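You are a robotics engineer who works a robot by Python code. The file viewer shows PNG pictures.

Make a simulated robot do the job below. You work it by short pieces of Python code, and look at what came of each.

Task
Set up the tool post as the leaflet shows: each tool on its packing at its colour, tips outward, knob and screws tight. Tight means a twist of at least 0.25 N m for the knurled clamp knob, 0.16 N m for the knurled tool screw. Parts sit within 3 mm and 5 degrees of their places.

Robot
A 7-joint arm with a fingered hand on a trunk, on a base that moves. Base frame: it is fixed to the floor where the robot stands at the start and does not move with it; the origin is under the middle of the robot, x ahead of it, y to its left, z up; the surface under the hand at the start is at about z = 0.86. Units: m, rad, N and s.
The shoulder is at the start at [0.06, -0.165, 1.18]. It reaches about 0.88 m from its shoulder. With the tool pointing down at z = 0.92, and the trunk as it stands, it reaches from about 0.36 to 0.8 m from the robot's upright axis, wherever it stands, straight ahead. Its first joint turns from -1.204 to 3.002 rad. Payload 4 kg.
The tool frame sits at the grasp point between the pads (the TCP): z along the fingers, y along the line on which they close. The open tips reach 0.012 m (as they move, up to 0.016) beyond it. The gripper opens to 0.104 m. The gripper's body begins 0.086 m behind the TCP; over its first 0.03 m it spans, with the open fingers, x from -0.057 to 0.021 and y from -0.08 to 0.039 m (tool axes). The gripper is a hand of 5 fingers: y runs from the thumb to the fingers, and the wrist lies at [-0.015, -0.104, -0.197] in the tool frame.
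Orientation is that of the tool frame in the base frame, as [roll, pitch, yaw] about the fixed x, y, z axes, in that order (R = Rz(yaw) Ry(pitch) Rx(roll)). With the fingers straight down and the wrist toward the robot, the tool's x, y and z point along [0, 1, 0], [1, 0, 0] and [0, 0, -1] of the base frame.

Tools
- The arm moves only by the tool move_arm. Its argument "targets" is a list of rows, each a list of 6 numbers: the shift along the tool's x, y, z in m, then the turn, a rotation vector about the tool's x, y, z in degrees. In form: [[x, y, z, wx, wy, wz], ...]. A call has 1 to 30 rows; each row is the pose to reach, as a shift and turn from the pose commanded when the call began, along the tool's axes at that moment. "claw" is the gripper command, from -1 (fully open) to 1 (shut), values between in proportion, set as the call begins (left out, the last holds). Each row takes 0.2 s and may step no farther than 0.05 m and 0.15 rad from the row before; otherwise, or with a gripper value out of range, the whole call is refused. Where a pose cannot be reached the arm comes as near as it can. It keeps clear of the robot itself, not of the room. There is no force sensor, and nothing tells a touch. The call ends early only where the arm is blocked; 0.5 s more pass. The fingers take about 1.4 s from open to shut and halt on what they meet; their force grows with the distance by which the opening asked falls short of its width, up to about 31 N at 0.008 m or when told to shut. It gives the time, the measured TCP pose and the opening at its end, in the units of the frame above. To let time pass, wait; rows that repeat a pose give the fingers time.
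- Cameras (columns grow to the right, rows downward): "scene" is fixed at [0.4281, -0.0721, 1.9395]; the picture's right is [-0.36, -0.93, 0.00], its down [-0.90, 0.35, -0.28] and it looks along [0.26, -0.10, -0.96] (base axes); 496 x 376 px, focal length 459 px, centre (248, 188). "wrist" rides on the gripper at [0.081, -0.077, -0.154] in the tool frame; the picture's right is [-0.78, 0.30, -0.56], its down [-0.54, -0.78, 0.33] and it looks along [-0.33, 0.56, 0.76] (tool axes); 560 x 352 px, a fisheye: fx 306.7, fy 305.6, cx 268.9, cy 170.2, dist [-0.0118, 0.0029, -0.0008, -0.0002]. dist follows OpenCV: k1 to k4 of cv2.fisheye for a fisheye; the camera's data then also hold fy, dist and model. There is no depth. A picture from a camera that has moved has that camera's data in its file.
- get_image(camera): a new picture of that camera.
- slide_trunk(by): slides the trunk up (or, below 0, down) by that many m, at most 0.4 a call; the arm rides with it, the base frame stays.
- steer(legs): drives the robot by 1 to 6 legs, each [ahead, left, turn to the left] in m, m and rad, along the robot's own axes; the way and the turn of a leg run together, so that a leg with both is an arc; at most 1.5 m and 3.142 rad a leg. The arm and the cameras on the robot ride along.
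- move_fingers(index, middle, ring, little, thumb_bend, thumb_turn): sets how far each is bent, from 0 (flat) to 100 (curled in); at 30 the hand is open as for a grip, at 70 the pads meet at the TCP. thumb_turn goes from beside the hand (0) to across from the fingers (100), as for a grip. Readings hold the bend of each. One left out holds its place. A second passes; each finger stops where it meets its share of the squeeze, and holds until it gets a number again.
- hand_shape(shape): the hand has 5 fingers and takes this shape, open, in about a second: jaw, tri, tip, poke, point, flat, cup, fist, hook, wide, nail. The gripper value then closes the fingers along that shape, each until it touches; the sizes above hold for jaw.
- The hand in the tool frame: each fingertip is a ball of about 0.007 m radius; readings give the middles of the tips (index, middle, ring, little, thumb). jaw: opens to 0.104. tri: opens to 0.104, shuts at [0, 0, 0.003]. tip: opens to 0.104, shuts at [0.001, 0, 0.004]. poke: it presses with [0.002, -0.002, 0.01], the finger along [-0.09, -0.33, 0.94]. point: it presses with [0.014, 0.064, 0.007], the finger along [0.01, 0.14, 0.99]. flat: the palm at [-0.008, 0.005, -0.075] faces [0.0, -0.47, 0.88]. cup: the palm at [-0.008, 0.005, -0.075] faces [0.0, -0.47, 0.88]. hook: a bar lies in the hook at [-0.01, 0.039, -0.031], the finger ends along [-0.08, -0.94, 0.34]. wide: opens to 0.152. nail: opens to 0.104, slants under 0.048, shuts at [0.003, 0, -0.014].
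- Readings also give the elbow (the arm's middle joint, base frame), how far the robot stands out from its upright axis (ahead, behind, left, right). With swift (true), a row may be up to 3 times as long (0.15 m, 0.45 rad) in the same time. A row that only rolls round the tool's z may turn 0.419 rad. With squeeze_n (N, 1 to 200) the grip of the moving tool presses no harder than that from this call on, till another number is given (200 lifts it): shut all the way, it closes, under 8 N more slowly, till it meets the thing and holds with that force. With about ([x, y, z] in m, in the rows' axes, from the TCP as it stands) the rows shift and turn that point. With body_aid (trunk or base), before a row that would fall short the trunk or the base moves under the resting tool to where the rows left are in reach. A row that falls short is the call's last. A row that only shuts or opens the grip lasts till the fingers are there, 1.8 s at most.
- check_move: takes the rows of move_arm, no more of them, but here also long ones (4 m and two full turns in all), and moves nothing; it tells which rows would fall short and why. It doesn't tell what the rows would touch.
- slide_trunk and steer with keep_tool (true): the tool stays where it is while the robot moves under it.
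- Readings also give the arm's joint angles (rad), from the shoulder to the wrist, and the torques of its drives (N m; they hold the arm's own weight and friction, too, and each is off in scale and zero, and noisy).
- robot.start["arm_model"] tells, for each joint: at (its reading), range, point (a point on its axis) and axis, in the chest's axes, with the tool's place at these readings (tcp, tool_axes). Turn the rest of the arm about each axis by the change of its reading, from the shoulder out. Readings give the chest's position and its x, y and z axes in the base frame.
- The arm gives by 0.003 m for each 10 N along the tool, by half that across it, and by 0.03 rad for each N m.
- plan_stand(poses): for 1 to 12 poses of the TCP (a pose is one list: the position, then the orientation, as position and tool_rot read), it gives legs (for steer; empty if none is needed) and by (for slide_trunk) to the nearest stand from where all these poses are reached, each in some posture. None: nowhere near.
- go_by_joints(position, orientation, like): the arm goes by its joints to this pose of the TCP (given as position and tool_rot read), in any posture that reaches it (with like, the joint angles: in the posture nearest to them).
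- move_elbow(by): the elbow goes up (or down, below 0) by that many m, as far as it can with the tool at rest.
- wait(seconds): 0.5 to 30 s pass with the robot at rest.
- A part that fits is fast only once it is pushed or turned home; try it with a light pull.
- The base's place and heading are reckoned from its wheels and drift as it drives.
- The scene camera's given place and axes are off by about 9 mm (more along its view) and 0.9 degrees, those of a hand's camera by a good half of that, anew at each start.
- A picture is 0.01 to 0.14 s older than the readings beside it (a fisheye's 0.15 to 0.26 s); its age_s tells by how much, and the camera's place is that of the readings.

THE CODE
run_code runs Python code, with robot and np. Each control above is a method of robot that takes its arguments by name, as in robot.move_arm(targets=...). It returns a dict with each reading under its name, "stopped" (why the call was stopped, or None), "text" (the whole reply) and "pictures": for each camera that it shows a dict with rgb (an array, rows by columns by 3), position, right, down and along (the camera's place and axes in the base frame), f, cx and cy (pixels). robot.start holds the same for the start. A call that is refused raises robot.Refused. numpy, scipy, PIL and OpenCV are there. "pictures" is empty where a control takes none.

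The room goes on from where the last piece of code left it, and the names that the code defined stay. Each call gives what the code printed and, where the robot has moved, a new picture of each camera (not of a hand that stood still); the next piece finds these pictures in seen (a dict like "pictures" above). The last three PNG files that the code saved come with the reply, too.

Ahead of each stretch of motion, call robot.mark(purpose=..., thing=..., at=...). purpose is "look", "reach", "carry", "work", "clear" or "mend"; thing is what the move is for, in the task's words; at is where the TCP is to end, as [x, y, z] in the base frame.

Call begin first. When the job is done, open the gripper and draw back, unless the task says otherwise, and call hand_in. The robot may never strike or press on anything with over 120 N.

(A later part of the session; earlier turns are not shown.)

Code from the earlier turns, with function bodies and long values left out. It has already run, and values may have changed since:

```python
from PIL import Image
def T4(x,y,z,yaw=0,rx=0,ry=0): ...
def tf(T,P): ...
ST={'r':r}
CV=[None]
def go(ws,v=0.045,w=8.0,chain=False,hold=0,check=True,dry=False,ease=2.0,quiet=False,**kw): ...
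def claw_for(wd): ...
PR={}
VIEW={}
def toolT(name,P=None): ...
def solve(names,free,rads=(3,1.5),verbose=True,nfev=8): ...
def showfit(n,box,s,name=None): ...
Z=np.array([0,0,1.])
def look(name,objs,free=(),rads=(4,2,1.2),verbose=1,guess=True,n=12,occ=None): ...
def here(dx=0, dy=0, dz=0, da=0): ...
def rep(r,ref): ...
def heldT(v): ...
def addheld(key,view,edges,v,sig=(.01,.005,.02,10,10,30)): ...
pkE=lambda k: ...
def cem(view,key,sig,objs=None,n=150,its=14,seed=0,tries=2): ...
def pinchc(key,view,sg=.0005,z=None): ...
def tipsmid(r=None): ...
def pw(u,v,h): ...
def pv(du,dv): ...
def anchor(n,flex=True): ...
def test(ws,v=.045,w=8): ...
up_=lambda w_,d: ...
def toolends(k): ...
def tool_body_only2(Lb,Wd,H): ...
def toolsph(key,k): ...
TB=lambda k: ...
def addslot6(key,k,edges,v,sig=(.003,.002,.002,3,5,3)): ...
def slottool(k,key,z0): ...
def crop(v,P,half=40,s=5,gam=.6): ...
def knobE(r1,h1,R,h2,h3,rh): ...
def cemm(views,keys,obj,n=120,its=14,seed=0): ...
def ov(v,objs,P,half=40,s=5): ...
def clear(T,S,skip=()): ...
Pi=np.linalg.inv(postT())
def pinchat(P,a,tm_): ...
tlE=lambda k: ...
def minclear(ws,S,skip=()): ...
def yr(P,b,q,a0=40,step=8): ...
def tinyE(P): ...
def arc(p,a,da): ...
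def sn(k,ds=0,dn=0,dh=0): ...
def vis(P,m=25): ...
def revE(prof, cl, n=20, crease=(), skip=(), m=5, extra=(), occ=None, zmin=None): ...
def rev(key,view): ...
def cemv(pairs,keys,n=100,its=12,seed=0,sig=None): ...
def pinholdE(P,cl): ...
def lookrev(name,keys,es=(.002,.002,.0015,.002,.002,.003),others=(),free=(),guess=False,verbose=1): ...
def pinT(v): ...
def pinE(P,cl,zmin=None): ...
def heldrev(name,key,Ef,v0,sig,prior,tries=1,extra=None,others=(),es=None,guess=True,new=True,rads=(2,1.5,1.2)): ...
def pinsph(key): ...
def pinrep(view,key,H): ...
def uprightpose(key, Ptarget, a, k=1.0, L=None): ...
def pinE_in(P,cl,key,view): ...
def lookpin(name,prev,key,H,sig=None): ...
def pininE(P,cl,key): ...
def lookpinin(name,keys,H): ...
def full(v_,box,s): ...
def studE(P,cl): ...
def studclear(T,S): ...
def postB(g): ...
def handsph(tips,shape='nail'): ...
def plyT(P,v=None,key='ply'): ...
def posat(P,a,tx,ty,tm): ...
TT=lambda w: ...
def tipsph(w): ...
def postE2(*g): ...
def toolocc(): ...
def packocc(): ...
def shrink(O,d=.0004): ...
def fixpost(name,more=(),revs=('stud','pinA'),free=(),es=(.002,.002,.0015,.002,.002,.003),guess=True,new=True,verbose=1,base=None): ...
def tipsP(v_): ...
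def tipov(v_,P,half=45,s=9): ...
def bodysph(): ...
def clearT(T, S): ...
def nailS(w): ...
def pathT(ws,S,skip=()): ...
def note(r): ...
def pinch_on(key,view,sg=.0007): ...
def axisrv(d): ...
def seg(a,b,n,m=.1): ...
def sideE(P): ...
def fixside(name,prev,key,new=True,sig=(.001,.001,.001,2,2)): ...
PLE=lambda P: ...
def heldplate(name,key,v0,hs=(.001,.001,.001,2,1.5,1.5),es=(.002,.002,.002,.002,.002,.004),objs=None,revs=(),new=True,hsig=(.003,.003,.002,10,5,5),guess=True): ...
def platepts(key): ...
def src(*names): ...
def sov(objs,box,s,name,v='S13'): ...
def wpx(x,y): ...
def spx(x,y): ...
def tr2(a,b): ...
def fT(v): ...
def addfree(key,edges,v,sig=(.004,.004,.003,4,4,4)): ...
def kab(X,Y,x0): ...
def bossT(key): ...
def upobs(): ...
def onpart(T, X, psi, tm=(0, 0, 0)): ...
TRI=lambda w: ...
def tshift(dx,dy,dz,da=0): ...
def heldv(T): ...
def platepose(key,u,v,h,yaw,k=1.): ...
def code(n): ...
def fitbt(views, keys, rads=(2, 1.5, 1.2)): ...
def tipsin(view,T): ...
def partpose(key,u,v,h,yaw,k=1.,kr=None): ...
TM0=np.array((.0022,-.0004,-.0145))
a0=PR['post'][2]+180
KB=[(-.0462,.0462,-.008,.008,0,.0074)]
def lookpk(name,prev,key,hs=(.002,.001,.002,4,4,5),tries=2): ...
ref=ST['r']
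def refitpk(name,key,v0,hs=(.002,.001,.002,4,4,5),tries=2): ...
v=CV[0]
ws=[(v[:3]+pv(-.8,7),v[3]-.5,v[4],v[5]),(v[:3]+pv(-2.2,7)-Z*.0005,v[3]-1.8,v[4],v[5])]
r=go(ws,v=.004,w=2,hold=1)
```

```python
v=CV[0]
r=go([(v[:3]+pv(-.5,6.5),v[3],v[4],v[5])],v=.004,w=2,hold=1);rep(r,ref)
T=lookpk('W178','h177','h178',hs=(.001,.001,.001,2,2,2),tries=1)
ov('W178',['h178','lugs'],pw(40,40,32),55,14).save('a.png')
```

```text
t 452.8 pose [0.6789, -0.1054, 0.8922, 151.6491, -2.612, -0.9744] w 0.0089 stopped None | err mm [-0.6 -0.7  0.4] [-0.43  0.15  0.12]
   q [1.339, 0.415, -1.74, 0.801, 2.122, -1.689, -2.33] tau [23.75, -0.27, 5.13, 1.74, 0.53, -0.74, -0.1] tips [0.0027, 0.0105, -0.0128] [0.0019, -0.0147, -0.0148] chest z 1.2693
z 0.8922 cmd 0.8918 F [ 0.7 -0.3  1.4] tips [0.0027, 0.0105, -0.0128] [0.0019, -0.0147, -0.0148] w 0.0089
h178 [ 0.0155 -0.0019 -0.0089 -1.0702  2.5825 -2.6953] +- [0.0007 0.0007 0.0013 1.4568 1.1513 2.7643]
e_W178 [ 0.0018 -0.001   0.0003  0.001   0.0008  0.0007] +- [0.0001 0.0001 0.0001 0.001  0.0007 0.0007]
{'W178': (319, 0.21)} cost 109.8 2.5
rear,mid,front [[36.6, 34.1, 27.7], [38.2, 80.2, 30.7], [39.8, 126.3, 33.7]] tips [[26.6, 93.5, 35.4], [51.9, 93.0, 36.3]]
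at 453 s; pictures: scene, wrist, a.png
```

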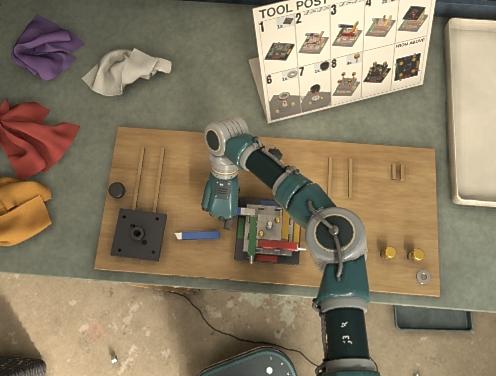

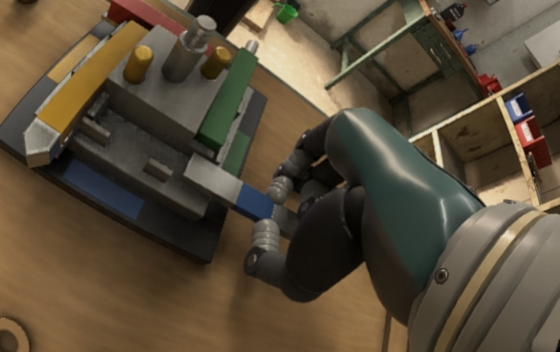

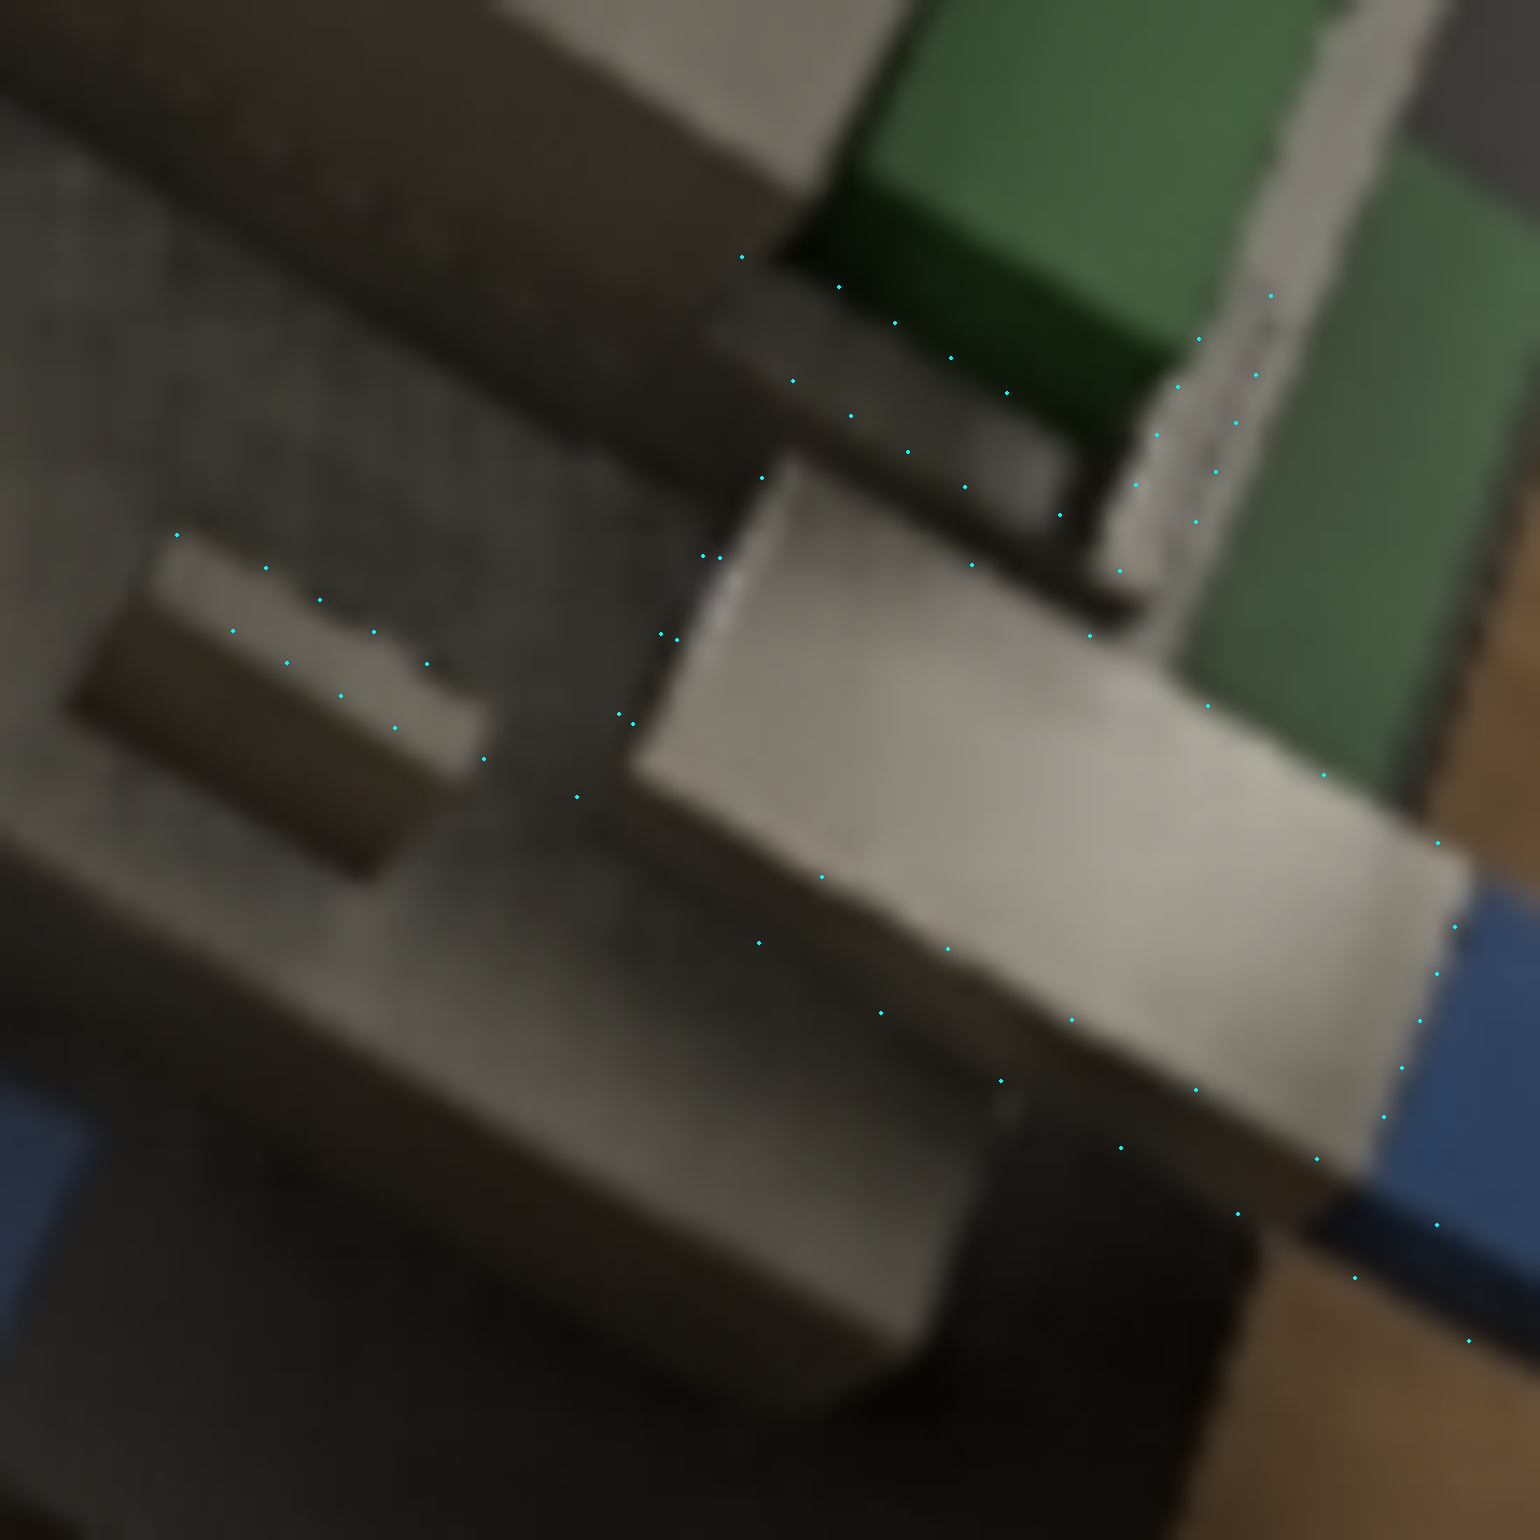

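```python
anchor('W178',flex=False);v=CV[0];ref=ST['r']
ws=[(v[:3]+pv(0,-13),v[3],v[4],v[5]),(v[:3]+pv(-1.2,-30),v[3]+1.2,v[4],v[5])]
r=go(ws,v=.006,w=2,hold=1);rep(r,ref)
T=lookpk('W179','h178','h179',hs=(.004,.001,.001,2,2,2),tries=2)
ov('W179',['h179','lugs'],pw(40,25,32),65,12).save('a.png')
```

```text
t 454.5 pose [0.6689, -0.1277, 0.8923, 153.134, -2.6694, -0.7451] w 0.0089 stopped None | err mm [1.5 5.4 0.6] [ 0.09 -0.03  0.23]
   q [1.337, 0.482, -1.735, 0.867, 2.098, -1.696, -2.351] tau [21.57, 3.6, 3.27, 0.15, -0.44, -2.72, 0.08] tips [0.0027, 0.0105, -0.0128] [0.0019, -0.0147, -0.0148] chest z 1.269
z 0.8923 cmd 0.8917 F [ 5.9  7.4 -2. ] tips [0.0027, 0.0105, -0.0128] [0.0019, -0.0147, -0.0148] w 0.0089
h179 [ 0.0173 -0.0013 -0.0081  3.1928  2.1984 -7.1307] +- [0.0011 0.0008 0.0013 2.7166 1.6601 4.7392]
e_W179 [ 0.0012  0.0007 -0.0001  0.0005 -0.0006  0.0003] +- [0.0001 0.0001 0.0001 0.0011 0.0008 0.0008]
{'W179': (295, 0.24)} cost 106.4 1.3
rear,mid,front [[34.1, 9.7, 24.1], [38.0, 55.3, 30.3], [42.0, 100.9, 36.6]] tips [[26.9, 70.0, 35.7], [52.1, 70.2, 36.6]]
at 455 s; pictures: scene, wrist, a.png
```

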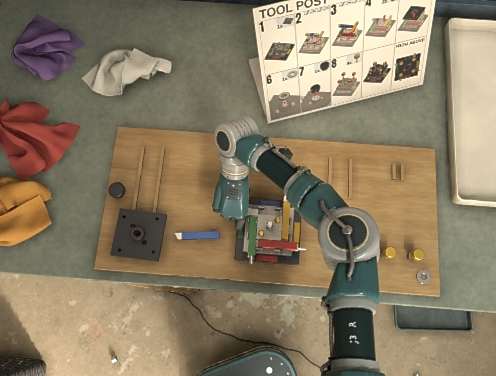

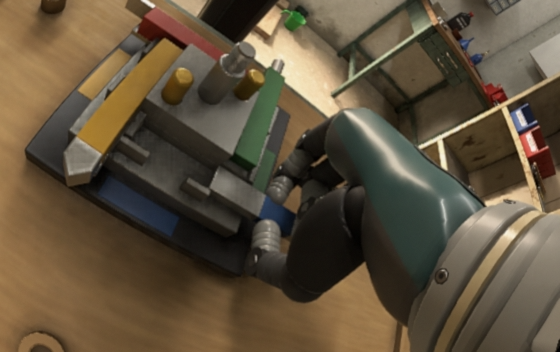

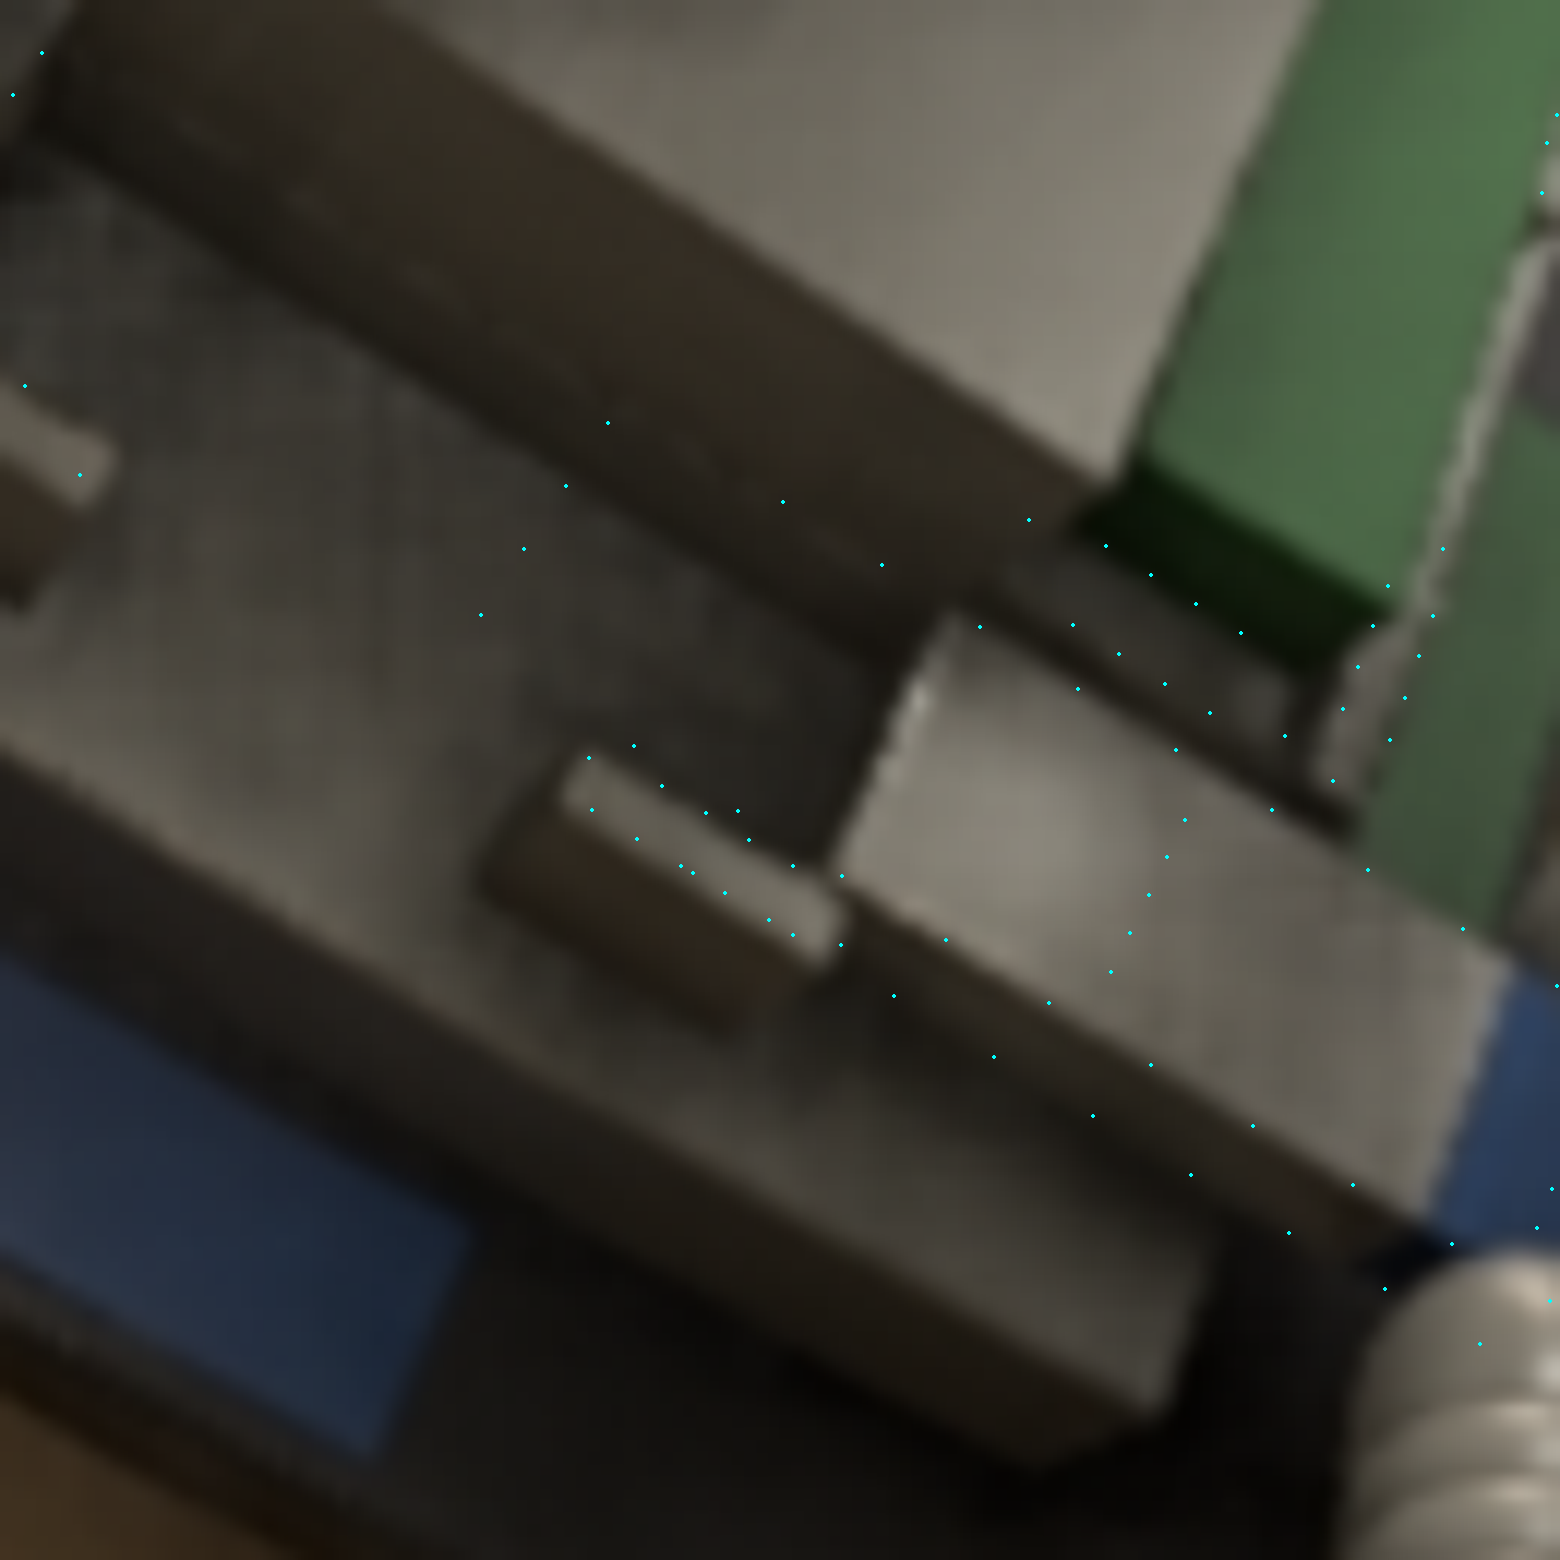

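```python
T=refitpk('W179','h179',[-.001,-.002,-.0085,0,3,-1],hs=(.002,.001,.0015,3,3,3))
a=ov('W179',['h179','lugs','post2'],pw(38,30,33),32,24);a.save('a.png')
im=Image.new('RGB',(1800,900));
for i,v_ in enumerate(('W177','W179')): im.paste(crop(v_,pw(38,30,33),30,15,.5),(900*i,0))
im.save('b.png')
```

```text
h179 [-0.0014 -0.0024 -0.0104  3.4527  2.3791 -7.203 ] +- [0.0009 0.0008 0.0016 2.7676 1.6315 5.1693]
e_W179 [ 0.0012  0.0007 -0.0001  0.0005 -0.0006  0.0003] +- [0.0001 0.0001 0.0001 0.0011 0.0008 0.0008]
{'W179': (294, 0.25)} cost 108.4 1.2
rear,mid,front [[35.6, 28.3, 26.6], [39.8, 73.9, 32.8], [43.9, 119.4, 39.1]] tips [[26.9, 70.0, 35.7], [52.1, 70.2, 36.6]]
at 455 s; pictures: a.png, b.png
```

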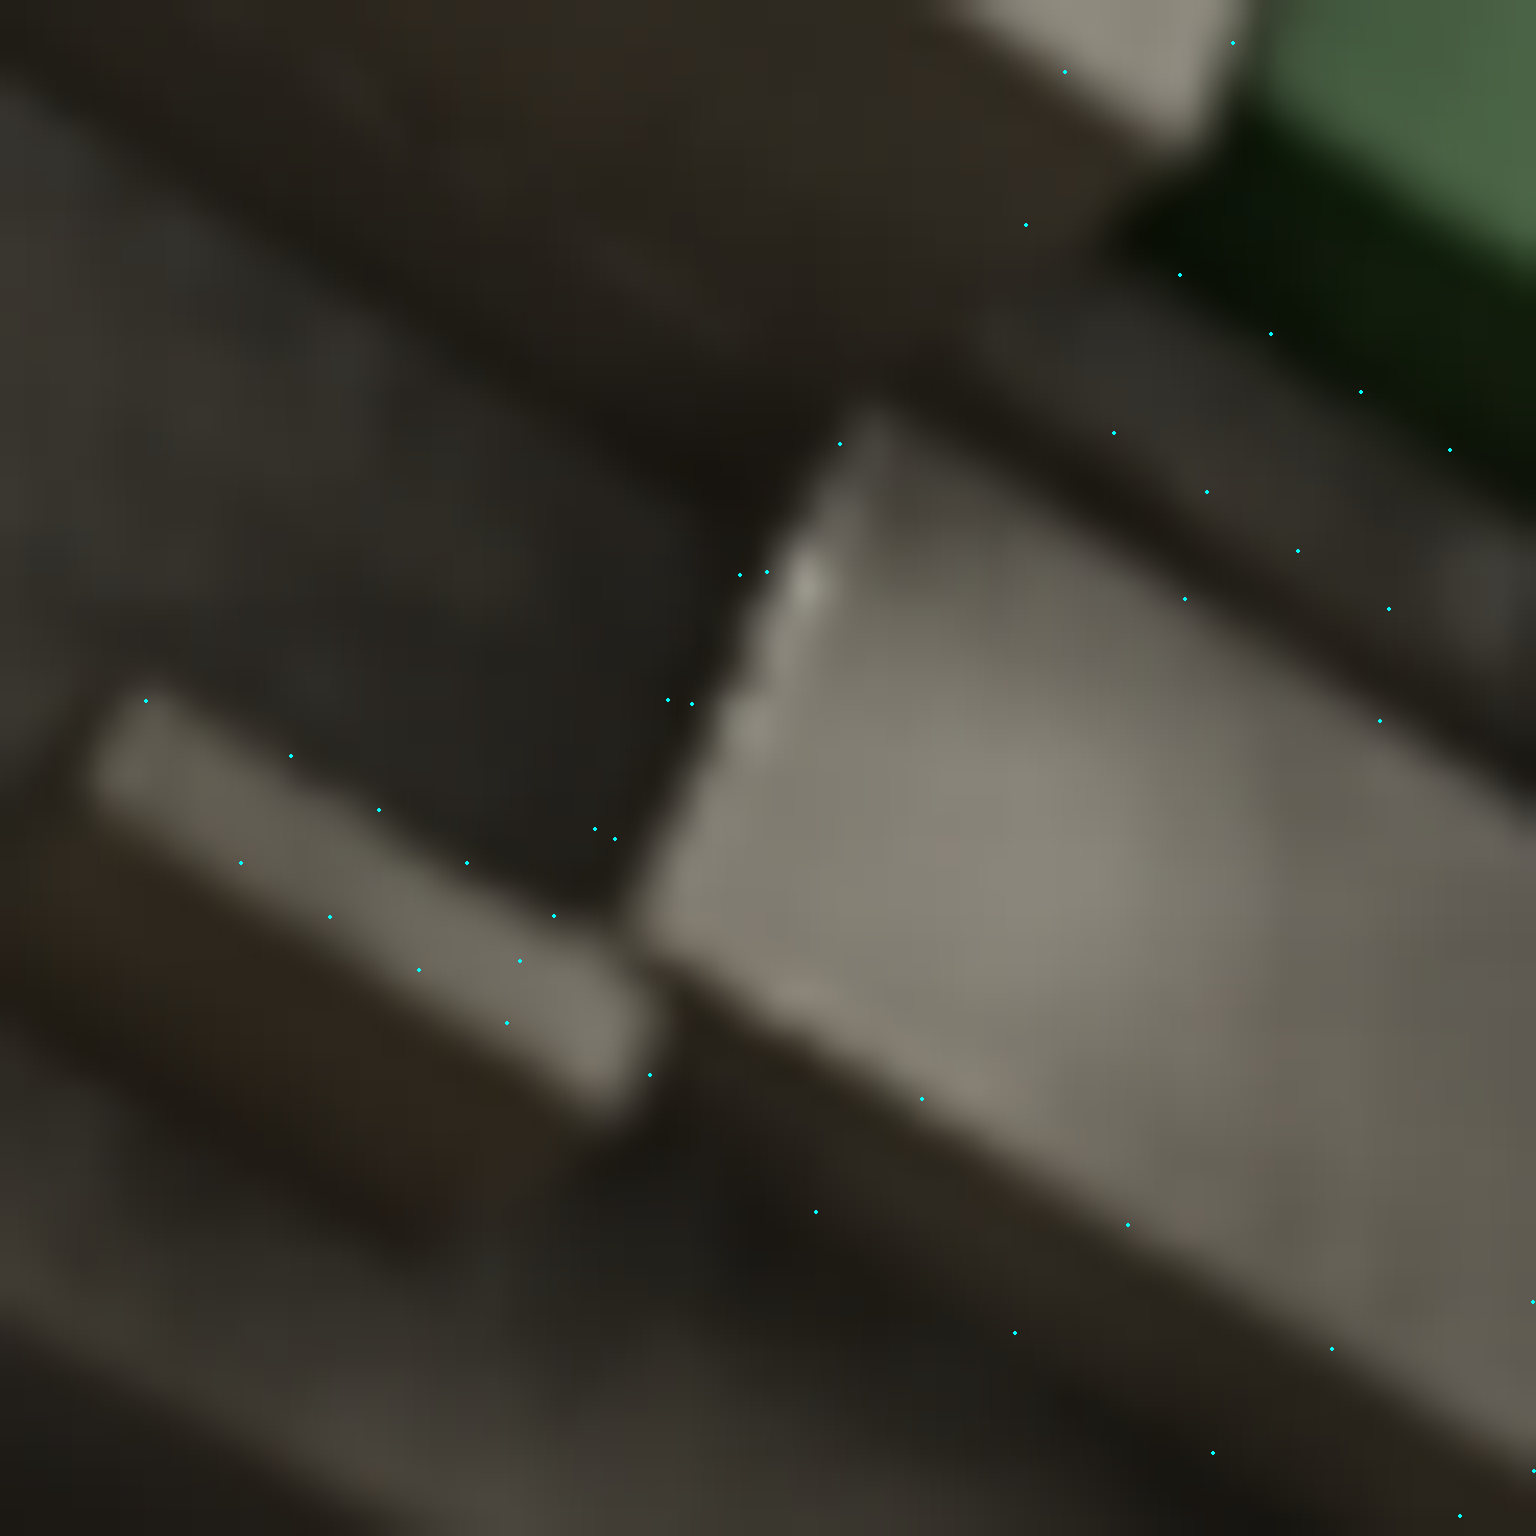

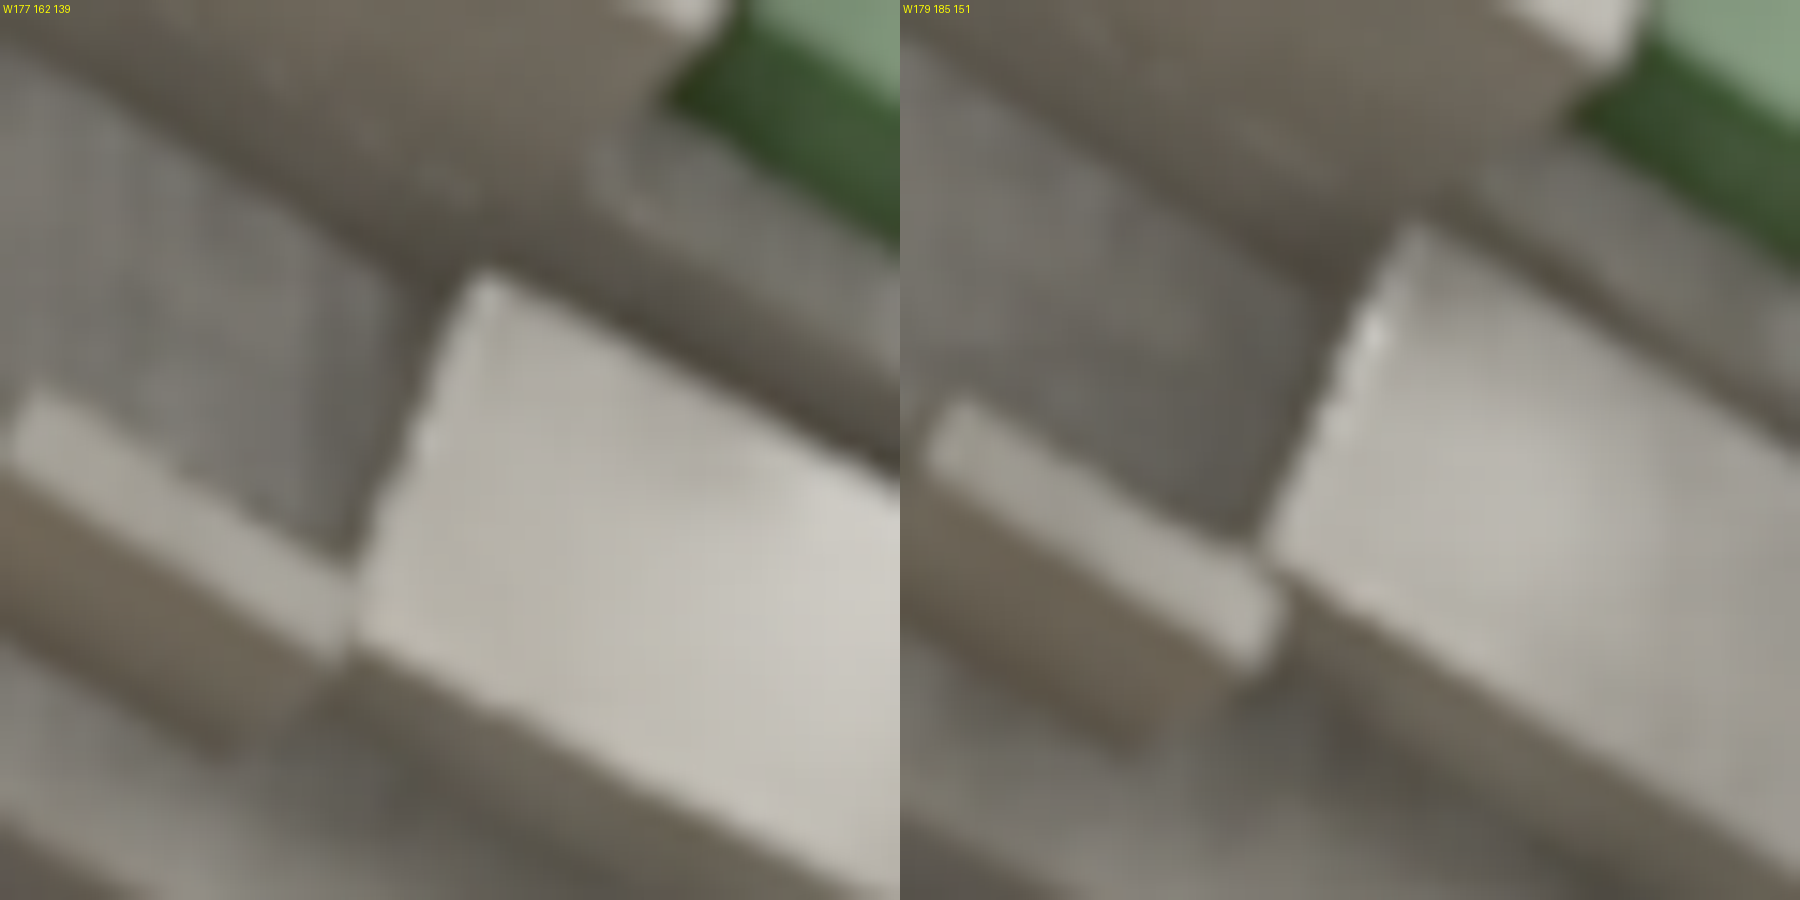

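```python
tm_=tipsmid();v=CV[0];print(v)
ws=[(v[:3]+pv(1.5,11),v[3]+.8,-1.5,1),posat(pw(38.6,80.5,26),a0,0,8,tm_)]
pathT(ws,nailS(.012));test(ws,.004)
r=go(ws,v=.005,w=3,hold=1);rep(r,ref)
T=lookpk('W180',[-.001,-.002,-.0085,0,2,12],'h180',hs=(.002,.001,.0015,3,3,4),tries=2)
ov('W180',['h180','lugs'],pw(40,65,25),75,10).save('a.png')
```

```text
[  0.6674  -0.1331   0.8917 153.039   -2.6362  -0.9796]
{'post': (4.3, 0.0, 15), 'gt': (11.2, 0.0, 4), 'gp': (12.5, 0.0, 0), 'board': (18.8, 0.89, 15), 'table': (27.8, 0.89, 15), 'pinB': (33.6, 0.0, 12)}
8 every row is in reach
fingertips at the last pose, as now bent (base frame): [[0.665, -0.115, 0.895], [0.685, -0.104, 0.939], [0.693, -0.09, 0.943], [0.7, -0.079, 0.947], [0.689, -0.125, 0.897]]
t 456.0 pose [0.674, -0.1246, 0.8825, 154.7108, -0.1476, 7.7349] w 0.0099 stopped None | err mm [-0.7 -4.5  1. ] [-0.02 -0.15 -0.27]
   q [1.339, 0.37, -1.785, 0.77, 2.023, -1.738, -2.299] tau [23.18, -0.43, 4.42, 1.22, 0.29, -0.55, -0.13] tips [0.0047, 0.0111, -0.0143] [0.0029, -0.0155, -0.0155] chest z 1.269
z 0.8825 cmd 0.8815 F [-0.5  0.6  1.9] tips [0.0047, 0.0111, -0.0143] [0.0029, -0.0155, -0.0155] w 0.0099
h180 [ 0.0003 -0.0013 -0.0081  2.0596  0.9661  9.8489] +- [0.0006 0.0007 0.0009 1.0078 1.1949 1.2659]
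e_W180 [-0.      0.0006  0.0016  0.0003 -0.0053 -0.0025] +- [0.0001 0.0001 0.0001 0.0011 0.0008 0.0008]
{'W180': (309, 0.21)} cost 117.0 10.0
rear,mid,front [[38.5, 33.7, 34.6], [39.9, 77.8, 20.9], [41.2, 121.9, 7.2]] tips [[27.5, 74.2, 27.7], [54.1, 76.3, 28.6]]
at 456 s; pictures: scene, wrist, a.png
```

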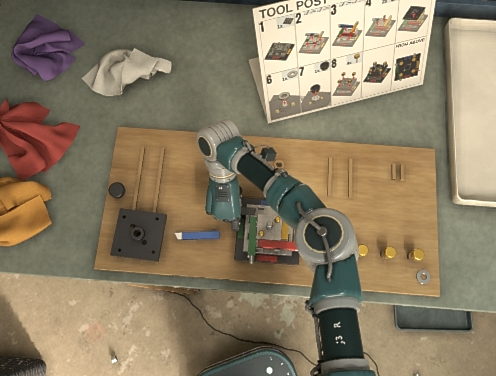

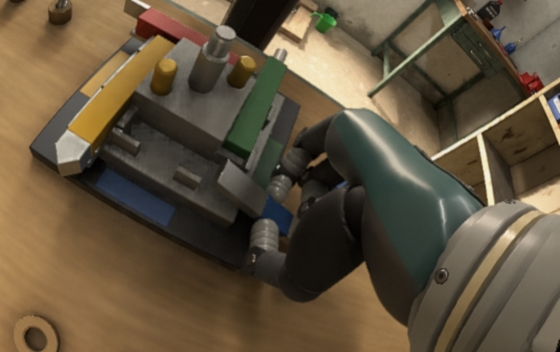

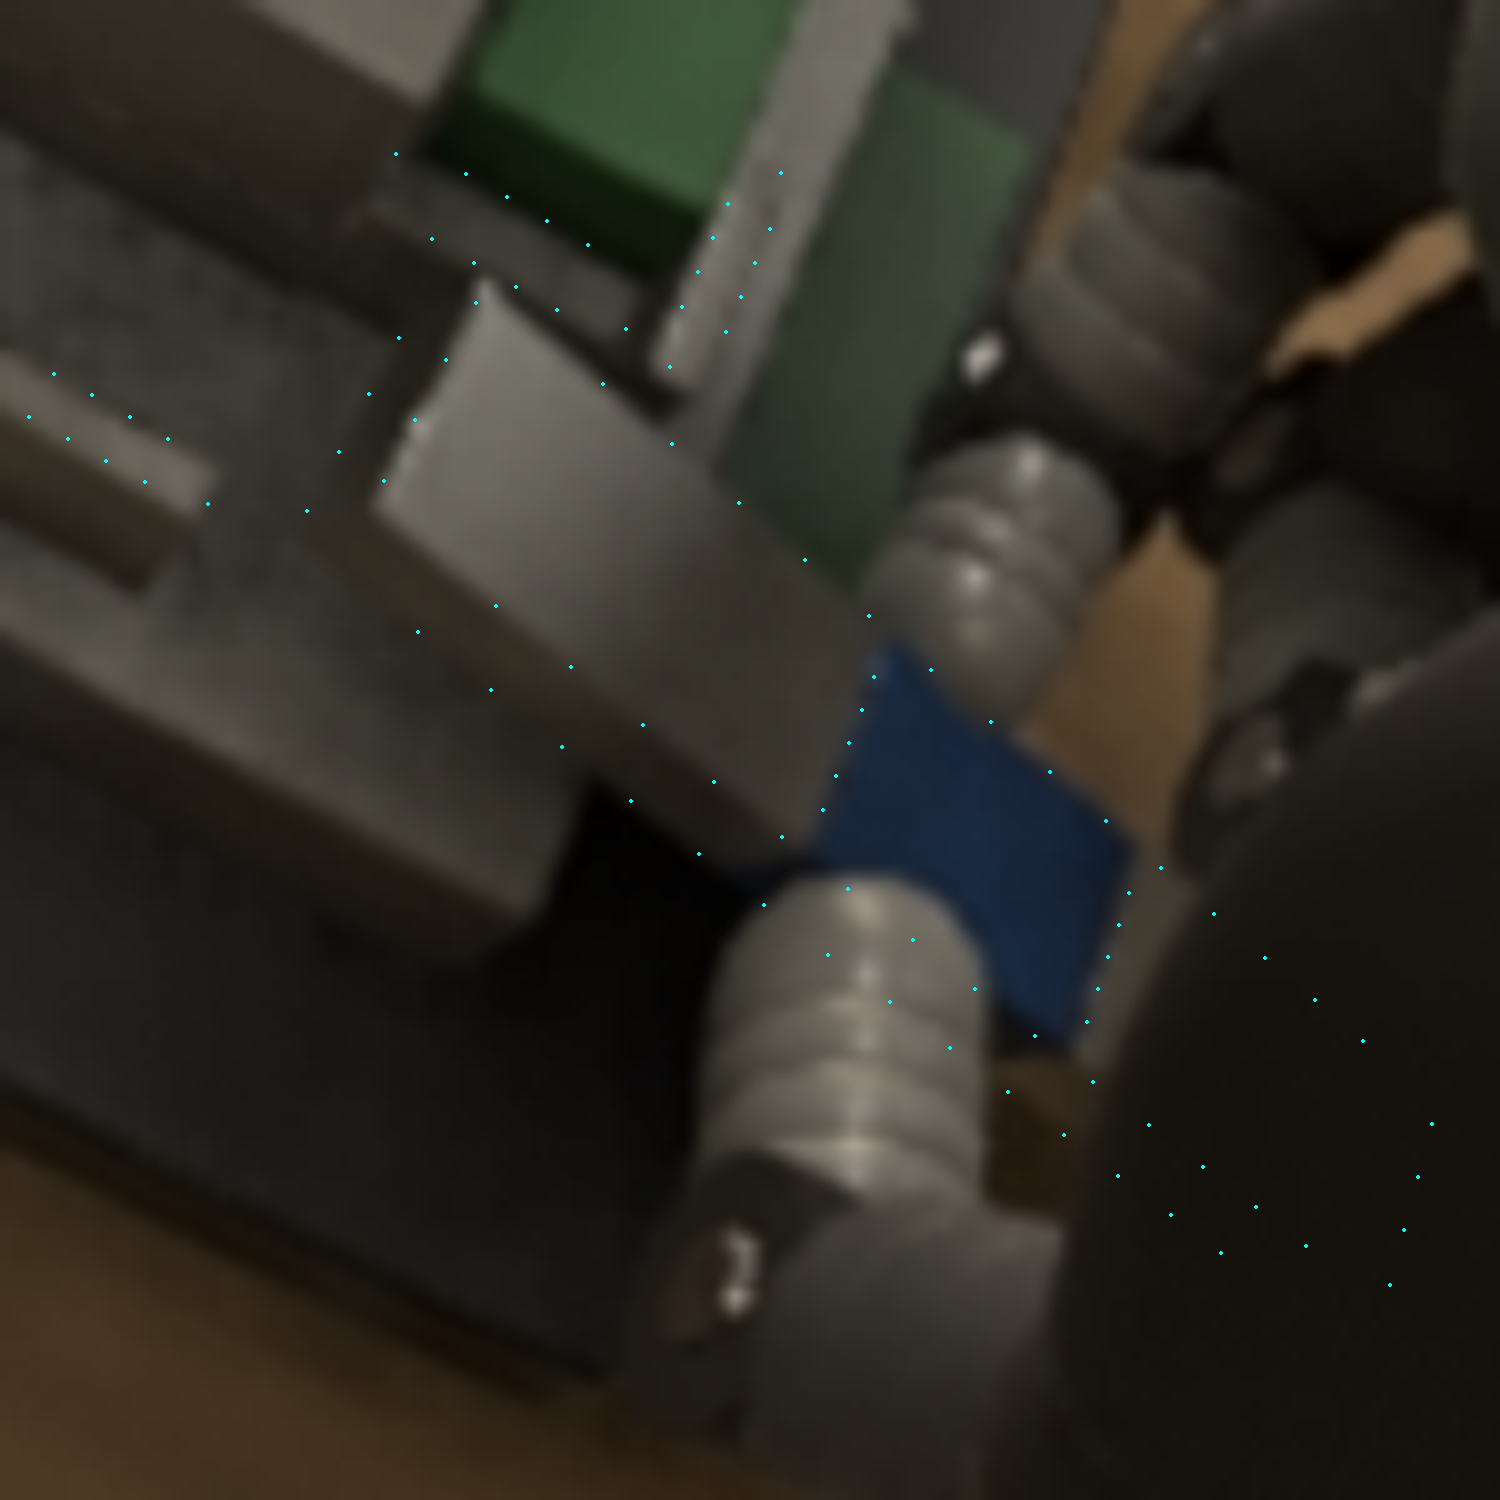

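```python
anchor('W180',flex=False);v=CV[0]
w0=(v[:3]+pv(-.5,3.5)-Z*.004,v[3],0,8)
r=go([w0],v=.003,hold=0);rep(r,ref)
w1=posat(pw(40.2,115,14),a0+1.5,0,8,TM0)
r=go([up_(w0,.0004),up_(w1,.004),w1],v=[.0002,.01,.004],hold=1,claw=claw_for(.026),squeeze_n=200);ref=r
addfree('bpF',pkE('bp'),[.0395,.081,.017,-91.7,0,-21.5],(.002,.004,.002,3,2,2))
look('W181',[]);fixpost('W181',new=False,revs=('stud','pinB'),verbose=0);print(cemm(['W181'],['bpF'],'bpF'))
def lean(P):
    T=T4(*P['bpF']);f=tf(T,[-.0462,0,0]);e=tf(T,[[0,0,0],[.01,0,0]]);d=e[1]-e[0];h=e[0][2]+d[2]*(.0556-e[0][1])/d[1]
    return [f[2]/.0004,(h-.0274)/.0004]
VIEW['W181']['objs'].append('bpF');VIEW['W181']['extra']=[lean];solve(['W181'],['bpF'],(2,1.5,1.2))
Tk=fT(PR['bpF']);print(tipsin('W181',Tk),tipsP('W181'),(tf(T4(*PR['bpF']),[[.0462,0,0],[-.0462,0,0]])*1000).round(1))
showfit('W181',(100,100,340,300),6,'a.png')
```

```text
t 457.3 pose [0.6743, -0.1194, 0.8806, 155.2022, 0.3182, 8.1933] w 0.0099 stopped None | err mm [-1.7  1.6  2.3] [0.14 0.32 0.19]
   q [1.335, 0.351, -1.787, 0.761, 2.011, -1.737, -2.293] tau [24.32, -1.04, 4.64, 1.24, 0.39, -0.79, -0.13] tips [0.0047, 0.0111, -0.0143] [0.0029, -0.0155, -0.0155] chest z 1.269
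z 0.8806 cmd 0.8783 F [-0.4  0.4 -0.2] tips [0.0047, 0.0111, -0.0143] [0.0029, -0.0155, -0.0155] w 0.0099
t 461.5 pose [0.6917, -0.0901, 0.8683, 156.0247, -0.2046, 7.7922] w 0.0264 stopped None | err mm [-0.7  0.4 -0.5] [-0.21 -0.2  -0.21]
   q [1.295, 0.18, -1.77, 0.492, 1.991, -1.785, -2.395] tau [24.78, -0.67, 3.71, 0.97, 0.29, -0.75, -0.12] tips [0.003, 0.0205, -0.0142] [0.0024, -0.0206, -0.0157] chest z 1.269
(np.float64(37.3), array([  0.038 ,   0.0841,   0.0161, -90.1202,   0.391 , -21.3199]))
bpF [  0.0382   0.0838   0.0167 -90.2624   0.7962 -21.1294] +- [0.0002 0.0002 0.0003 0.3381 0.6709 0.4057]
e_W181 [ 0.0001 -0.0003 -0.0003 -0.0002  0.0049 -0.0003] +- [0.0001 0.0001 0.0002 0.0014 0.0011 0.001 ]
{'W181': (252, 0.21)} cost 91.4 7.4
[[-31.1 -17.8   7.9]
 [-32.6  23.3   9.3]] [[ 20.5 115.6  12.6]
 [ 61.6 117.5  13.9]] [[ 38.   40.7  33.3]
 [ 38.4 126.9   0. ]]
at 462 s; pictures: scene, wrist, a.png
```

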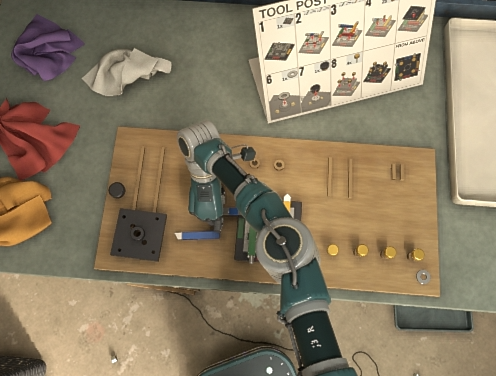

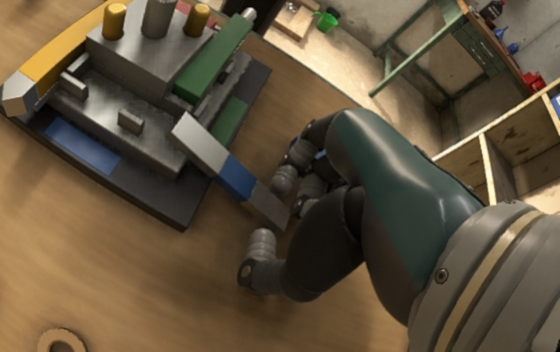

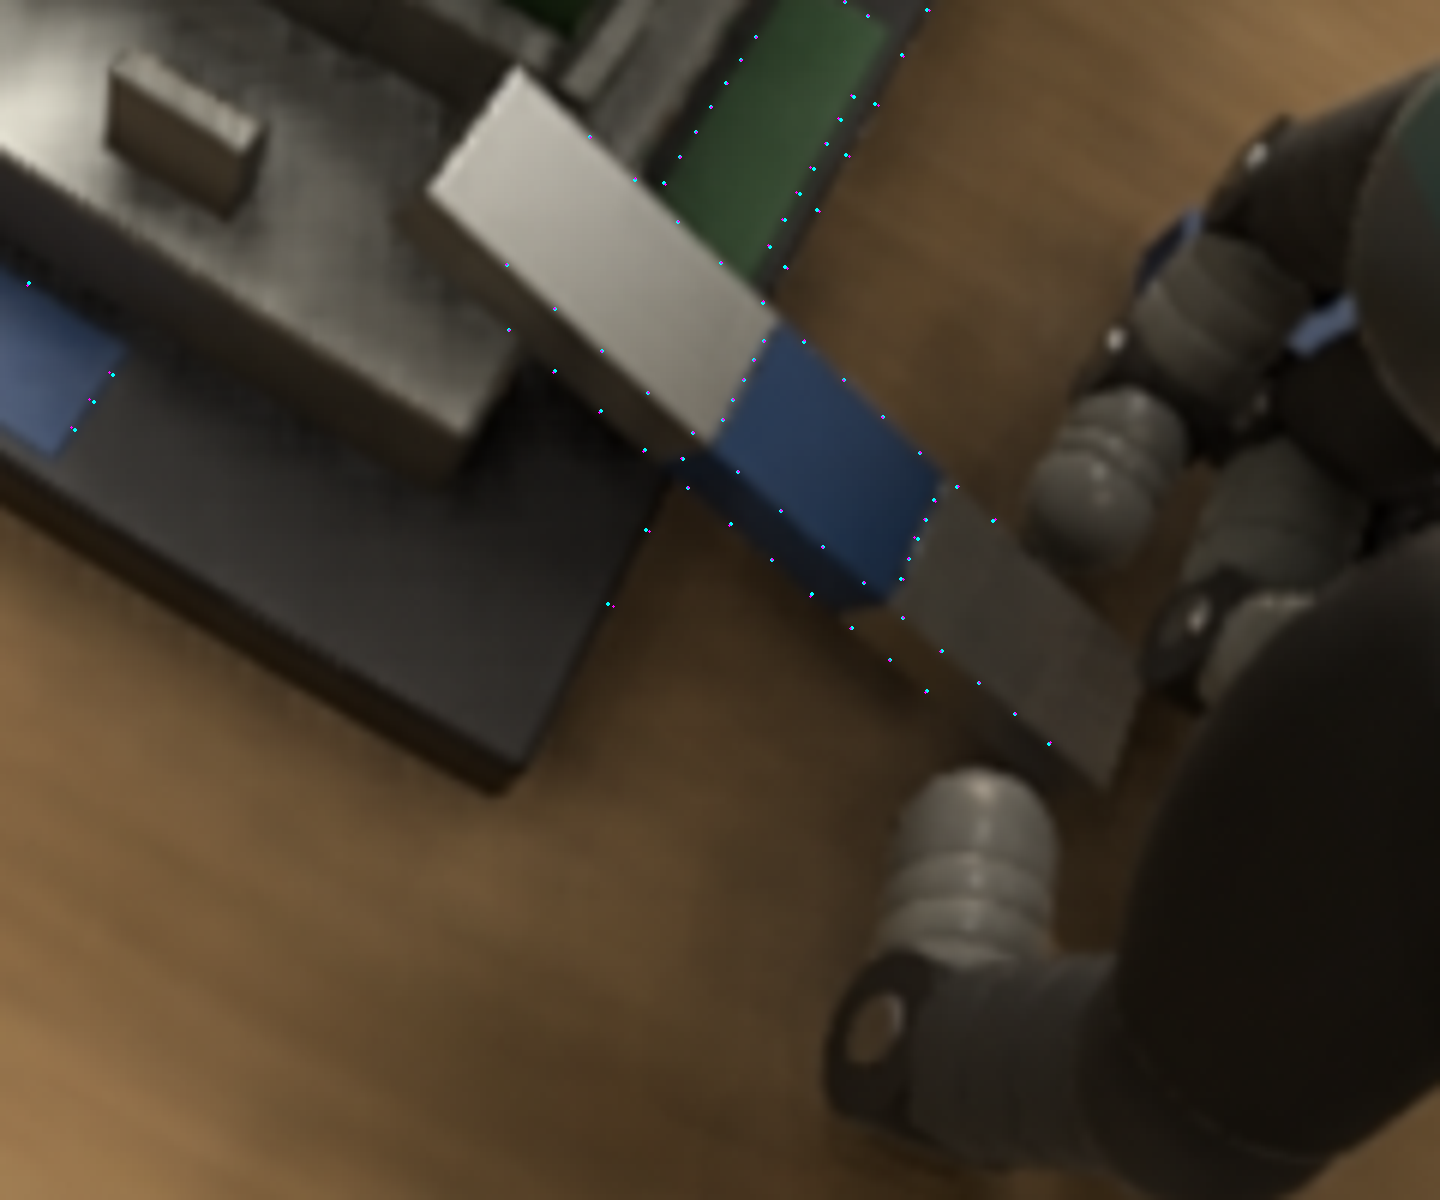

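```python
anchor('W181',flex=False)
Pk=tf(Tk,[-.0375,0,.0035])
wg=posat(Pk+Z*.0042,a0-.3,0,8,np.array((.003,-.0008,-.0145)))
r=go([wg],v=.004,hold=1);rep(r,ref)
r=go([here()],hold=4,claw=1,squeeze_n=11);rep(r,ref)
tm_=tipsmid();print(tm_)
ws=[posat(pw(38.6,119,25),a0-.3,0,3,tm_),posat(pw(38.4,116,36.5),a0-.3,0,-1,tm_)]
r=go(ws,v=.005,w=3,hold=1);rep(r,ref)
T=lookpk('W182',[tm_[0]+.037,tm_[1],tm_[2]+.007,0,3,0],'h182',hs=(.002,.001,.0015,3,3,3))
ov('W182',['h182','lugs'],pw(40,50,32),70,11).save('a.png')
```

```text
t 462.9 pose [0.6926, -0.0825, 0.8657, 154.3748, -0.0337, 7.9641] w 0.0264 stopped None | err mm [-0.2  1.7  0.3] [-0.06 -0.03 -0.04]
   q [1.29, 0.173, -1.761, 0.487, 1.993, -1.775, -2.365] tau [24.44, -0.71, 3.78, 0.56, 0.33, -0.89, -0.16] tips [0.003, 0.0205, -0.0142] [0.0024, -0.0206, -0.0157] chest z 1.269
z 0.8657 cmd 0.8654 F [ 0.4  0.1 -0.2] tips [0.003, 0.0205, -0.0142] [0.0024, -0.0206, -0.0157] w 0.0264
t 465.4 pose [0.6905, -0.0831, 0.8665, 154.3748, -0.0337, 7.9641] w 0.0093 stopped None | err mm [-2.3  1.1  1.1] [-0.06 -0.03 -0.04]
   q [1.292, 0.183, -1.759, 0.508, 1.993, -1.772, -2.354] tau [24.67, -1.47, 3.59, 0.7, 0.34, -0.88, -0.15] tips [0.0048, 0.0116, -0.013] [0.0028, -0.014, -0.0156] chest z 1.269
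z 0.8665 cmd 0.8654 F [ 0.4 -0.2 -0.2] tips [0.0048, 0.0116, -0.013] [0.0028, -0.014, -0.0156] w 0.0093
[ 0.0038 -0.0012 -0.0143]
t 467.4 pose [0.6918, -0.0853, 0.8933, 154.5493, -0.034, -1.0313] w 0.0086 stopped None | err mm [-0.3 -0.4  1.5] [ 0.12 -0.03 -0.03]
   q [1.354, 0.353, -1.754, 0.768, 2.096, -1.677, -2.346] tau [25.2, -0.82, 5.02, 0.69, 0.51, -0.87, -0.11] tips [0.0051, 0.0112, -0.0129] [0.0028, -0.014, -0.0156] chest z 1.2678
z 0.8933 cmd 0.8918 F [-0.4 -0.4 -2.5] tips [0.0051, 0.0112, -0.0129] [0.0028, -0.014, -0.0156] w 0.0086
h182 [ 0.0397 -0.0026 -0.0068 -4.4037  4.3244  0.4588] +- [0.0002 0.0003 0.0005 0.6197 0.7871 1.198 ]
e_W182 [ 0.0005  0.0002 -0.0018  0.002   0.0018 -0.0011] +- [0.0001 0.0001 0.0001 0.0012 0.0009 0.0009]
{'W182': (307, 0.21)} cost 109.5 3.9
rear,mid,front [[44.7, 34.0, 27.8], [41.2, 80.1, 28.1], [37.6, 126.1, 28.5]] tips [[27.4, 114.6, 34.8], [52.6, 116.8, 37.5]]
at 467 s; pictures: scene, wrist, a.png
```

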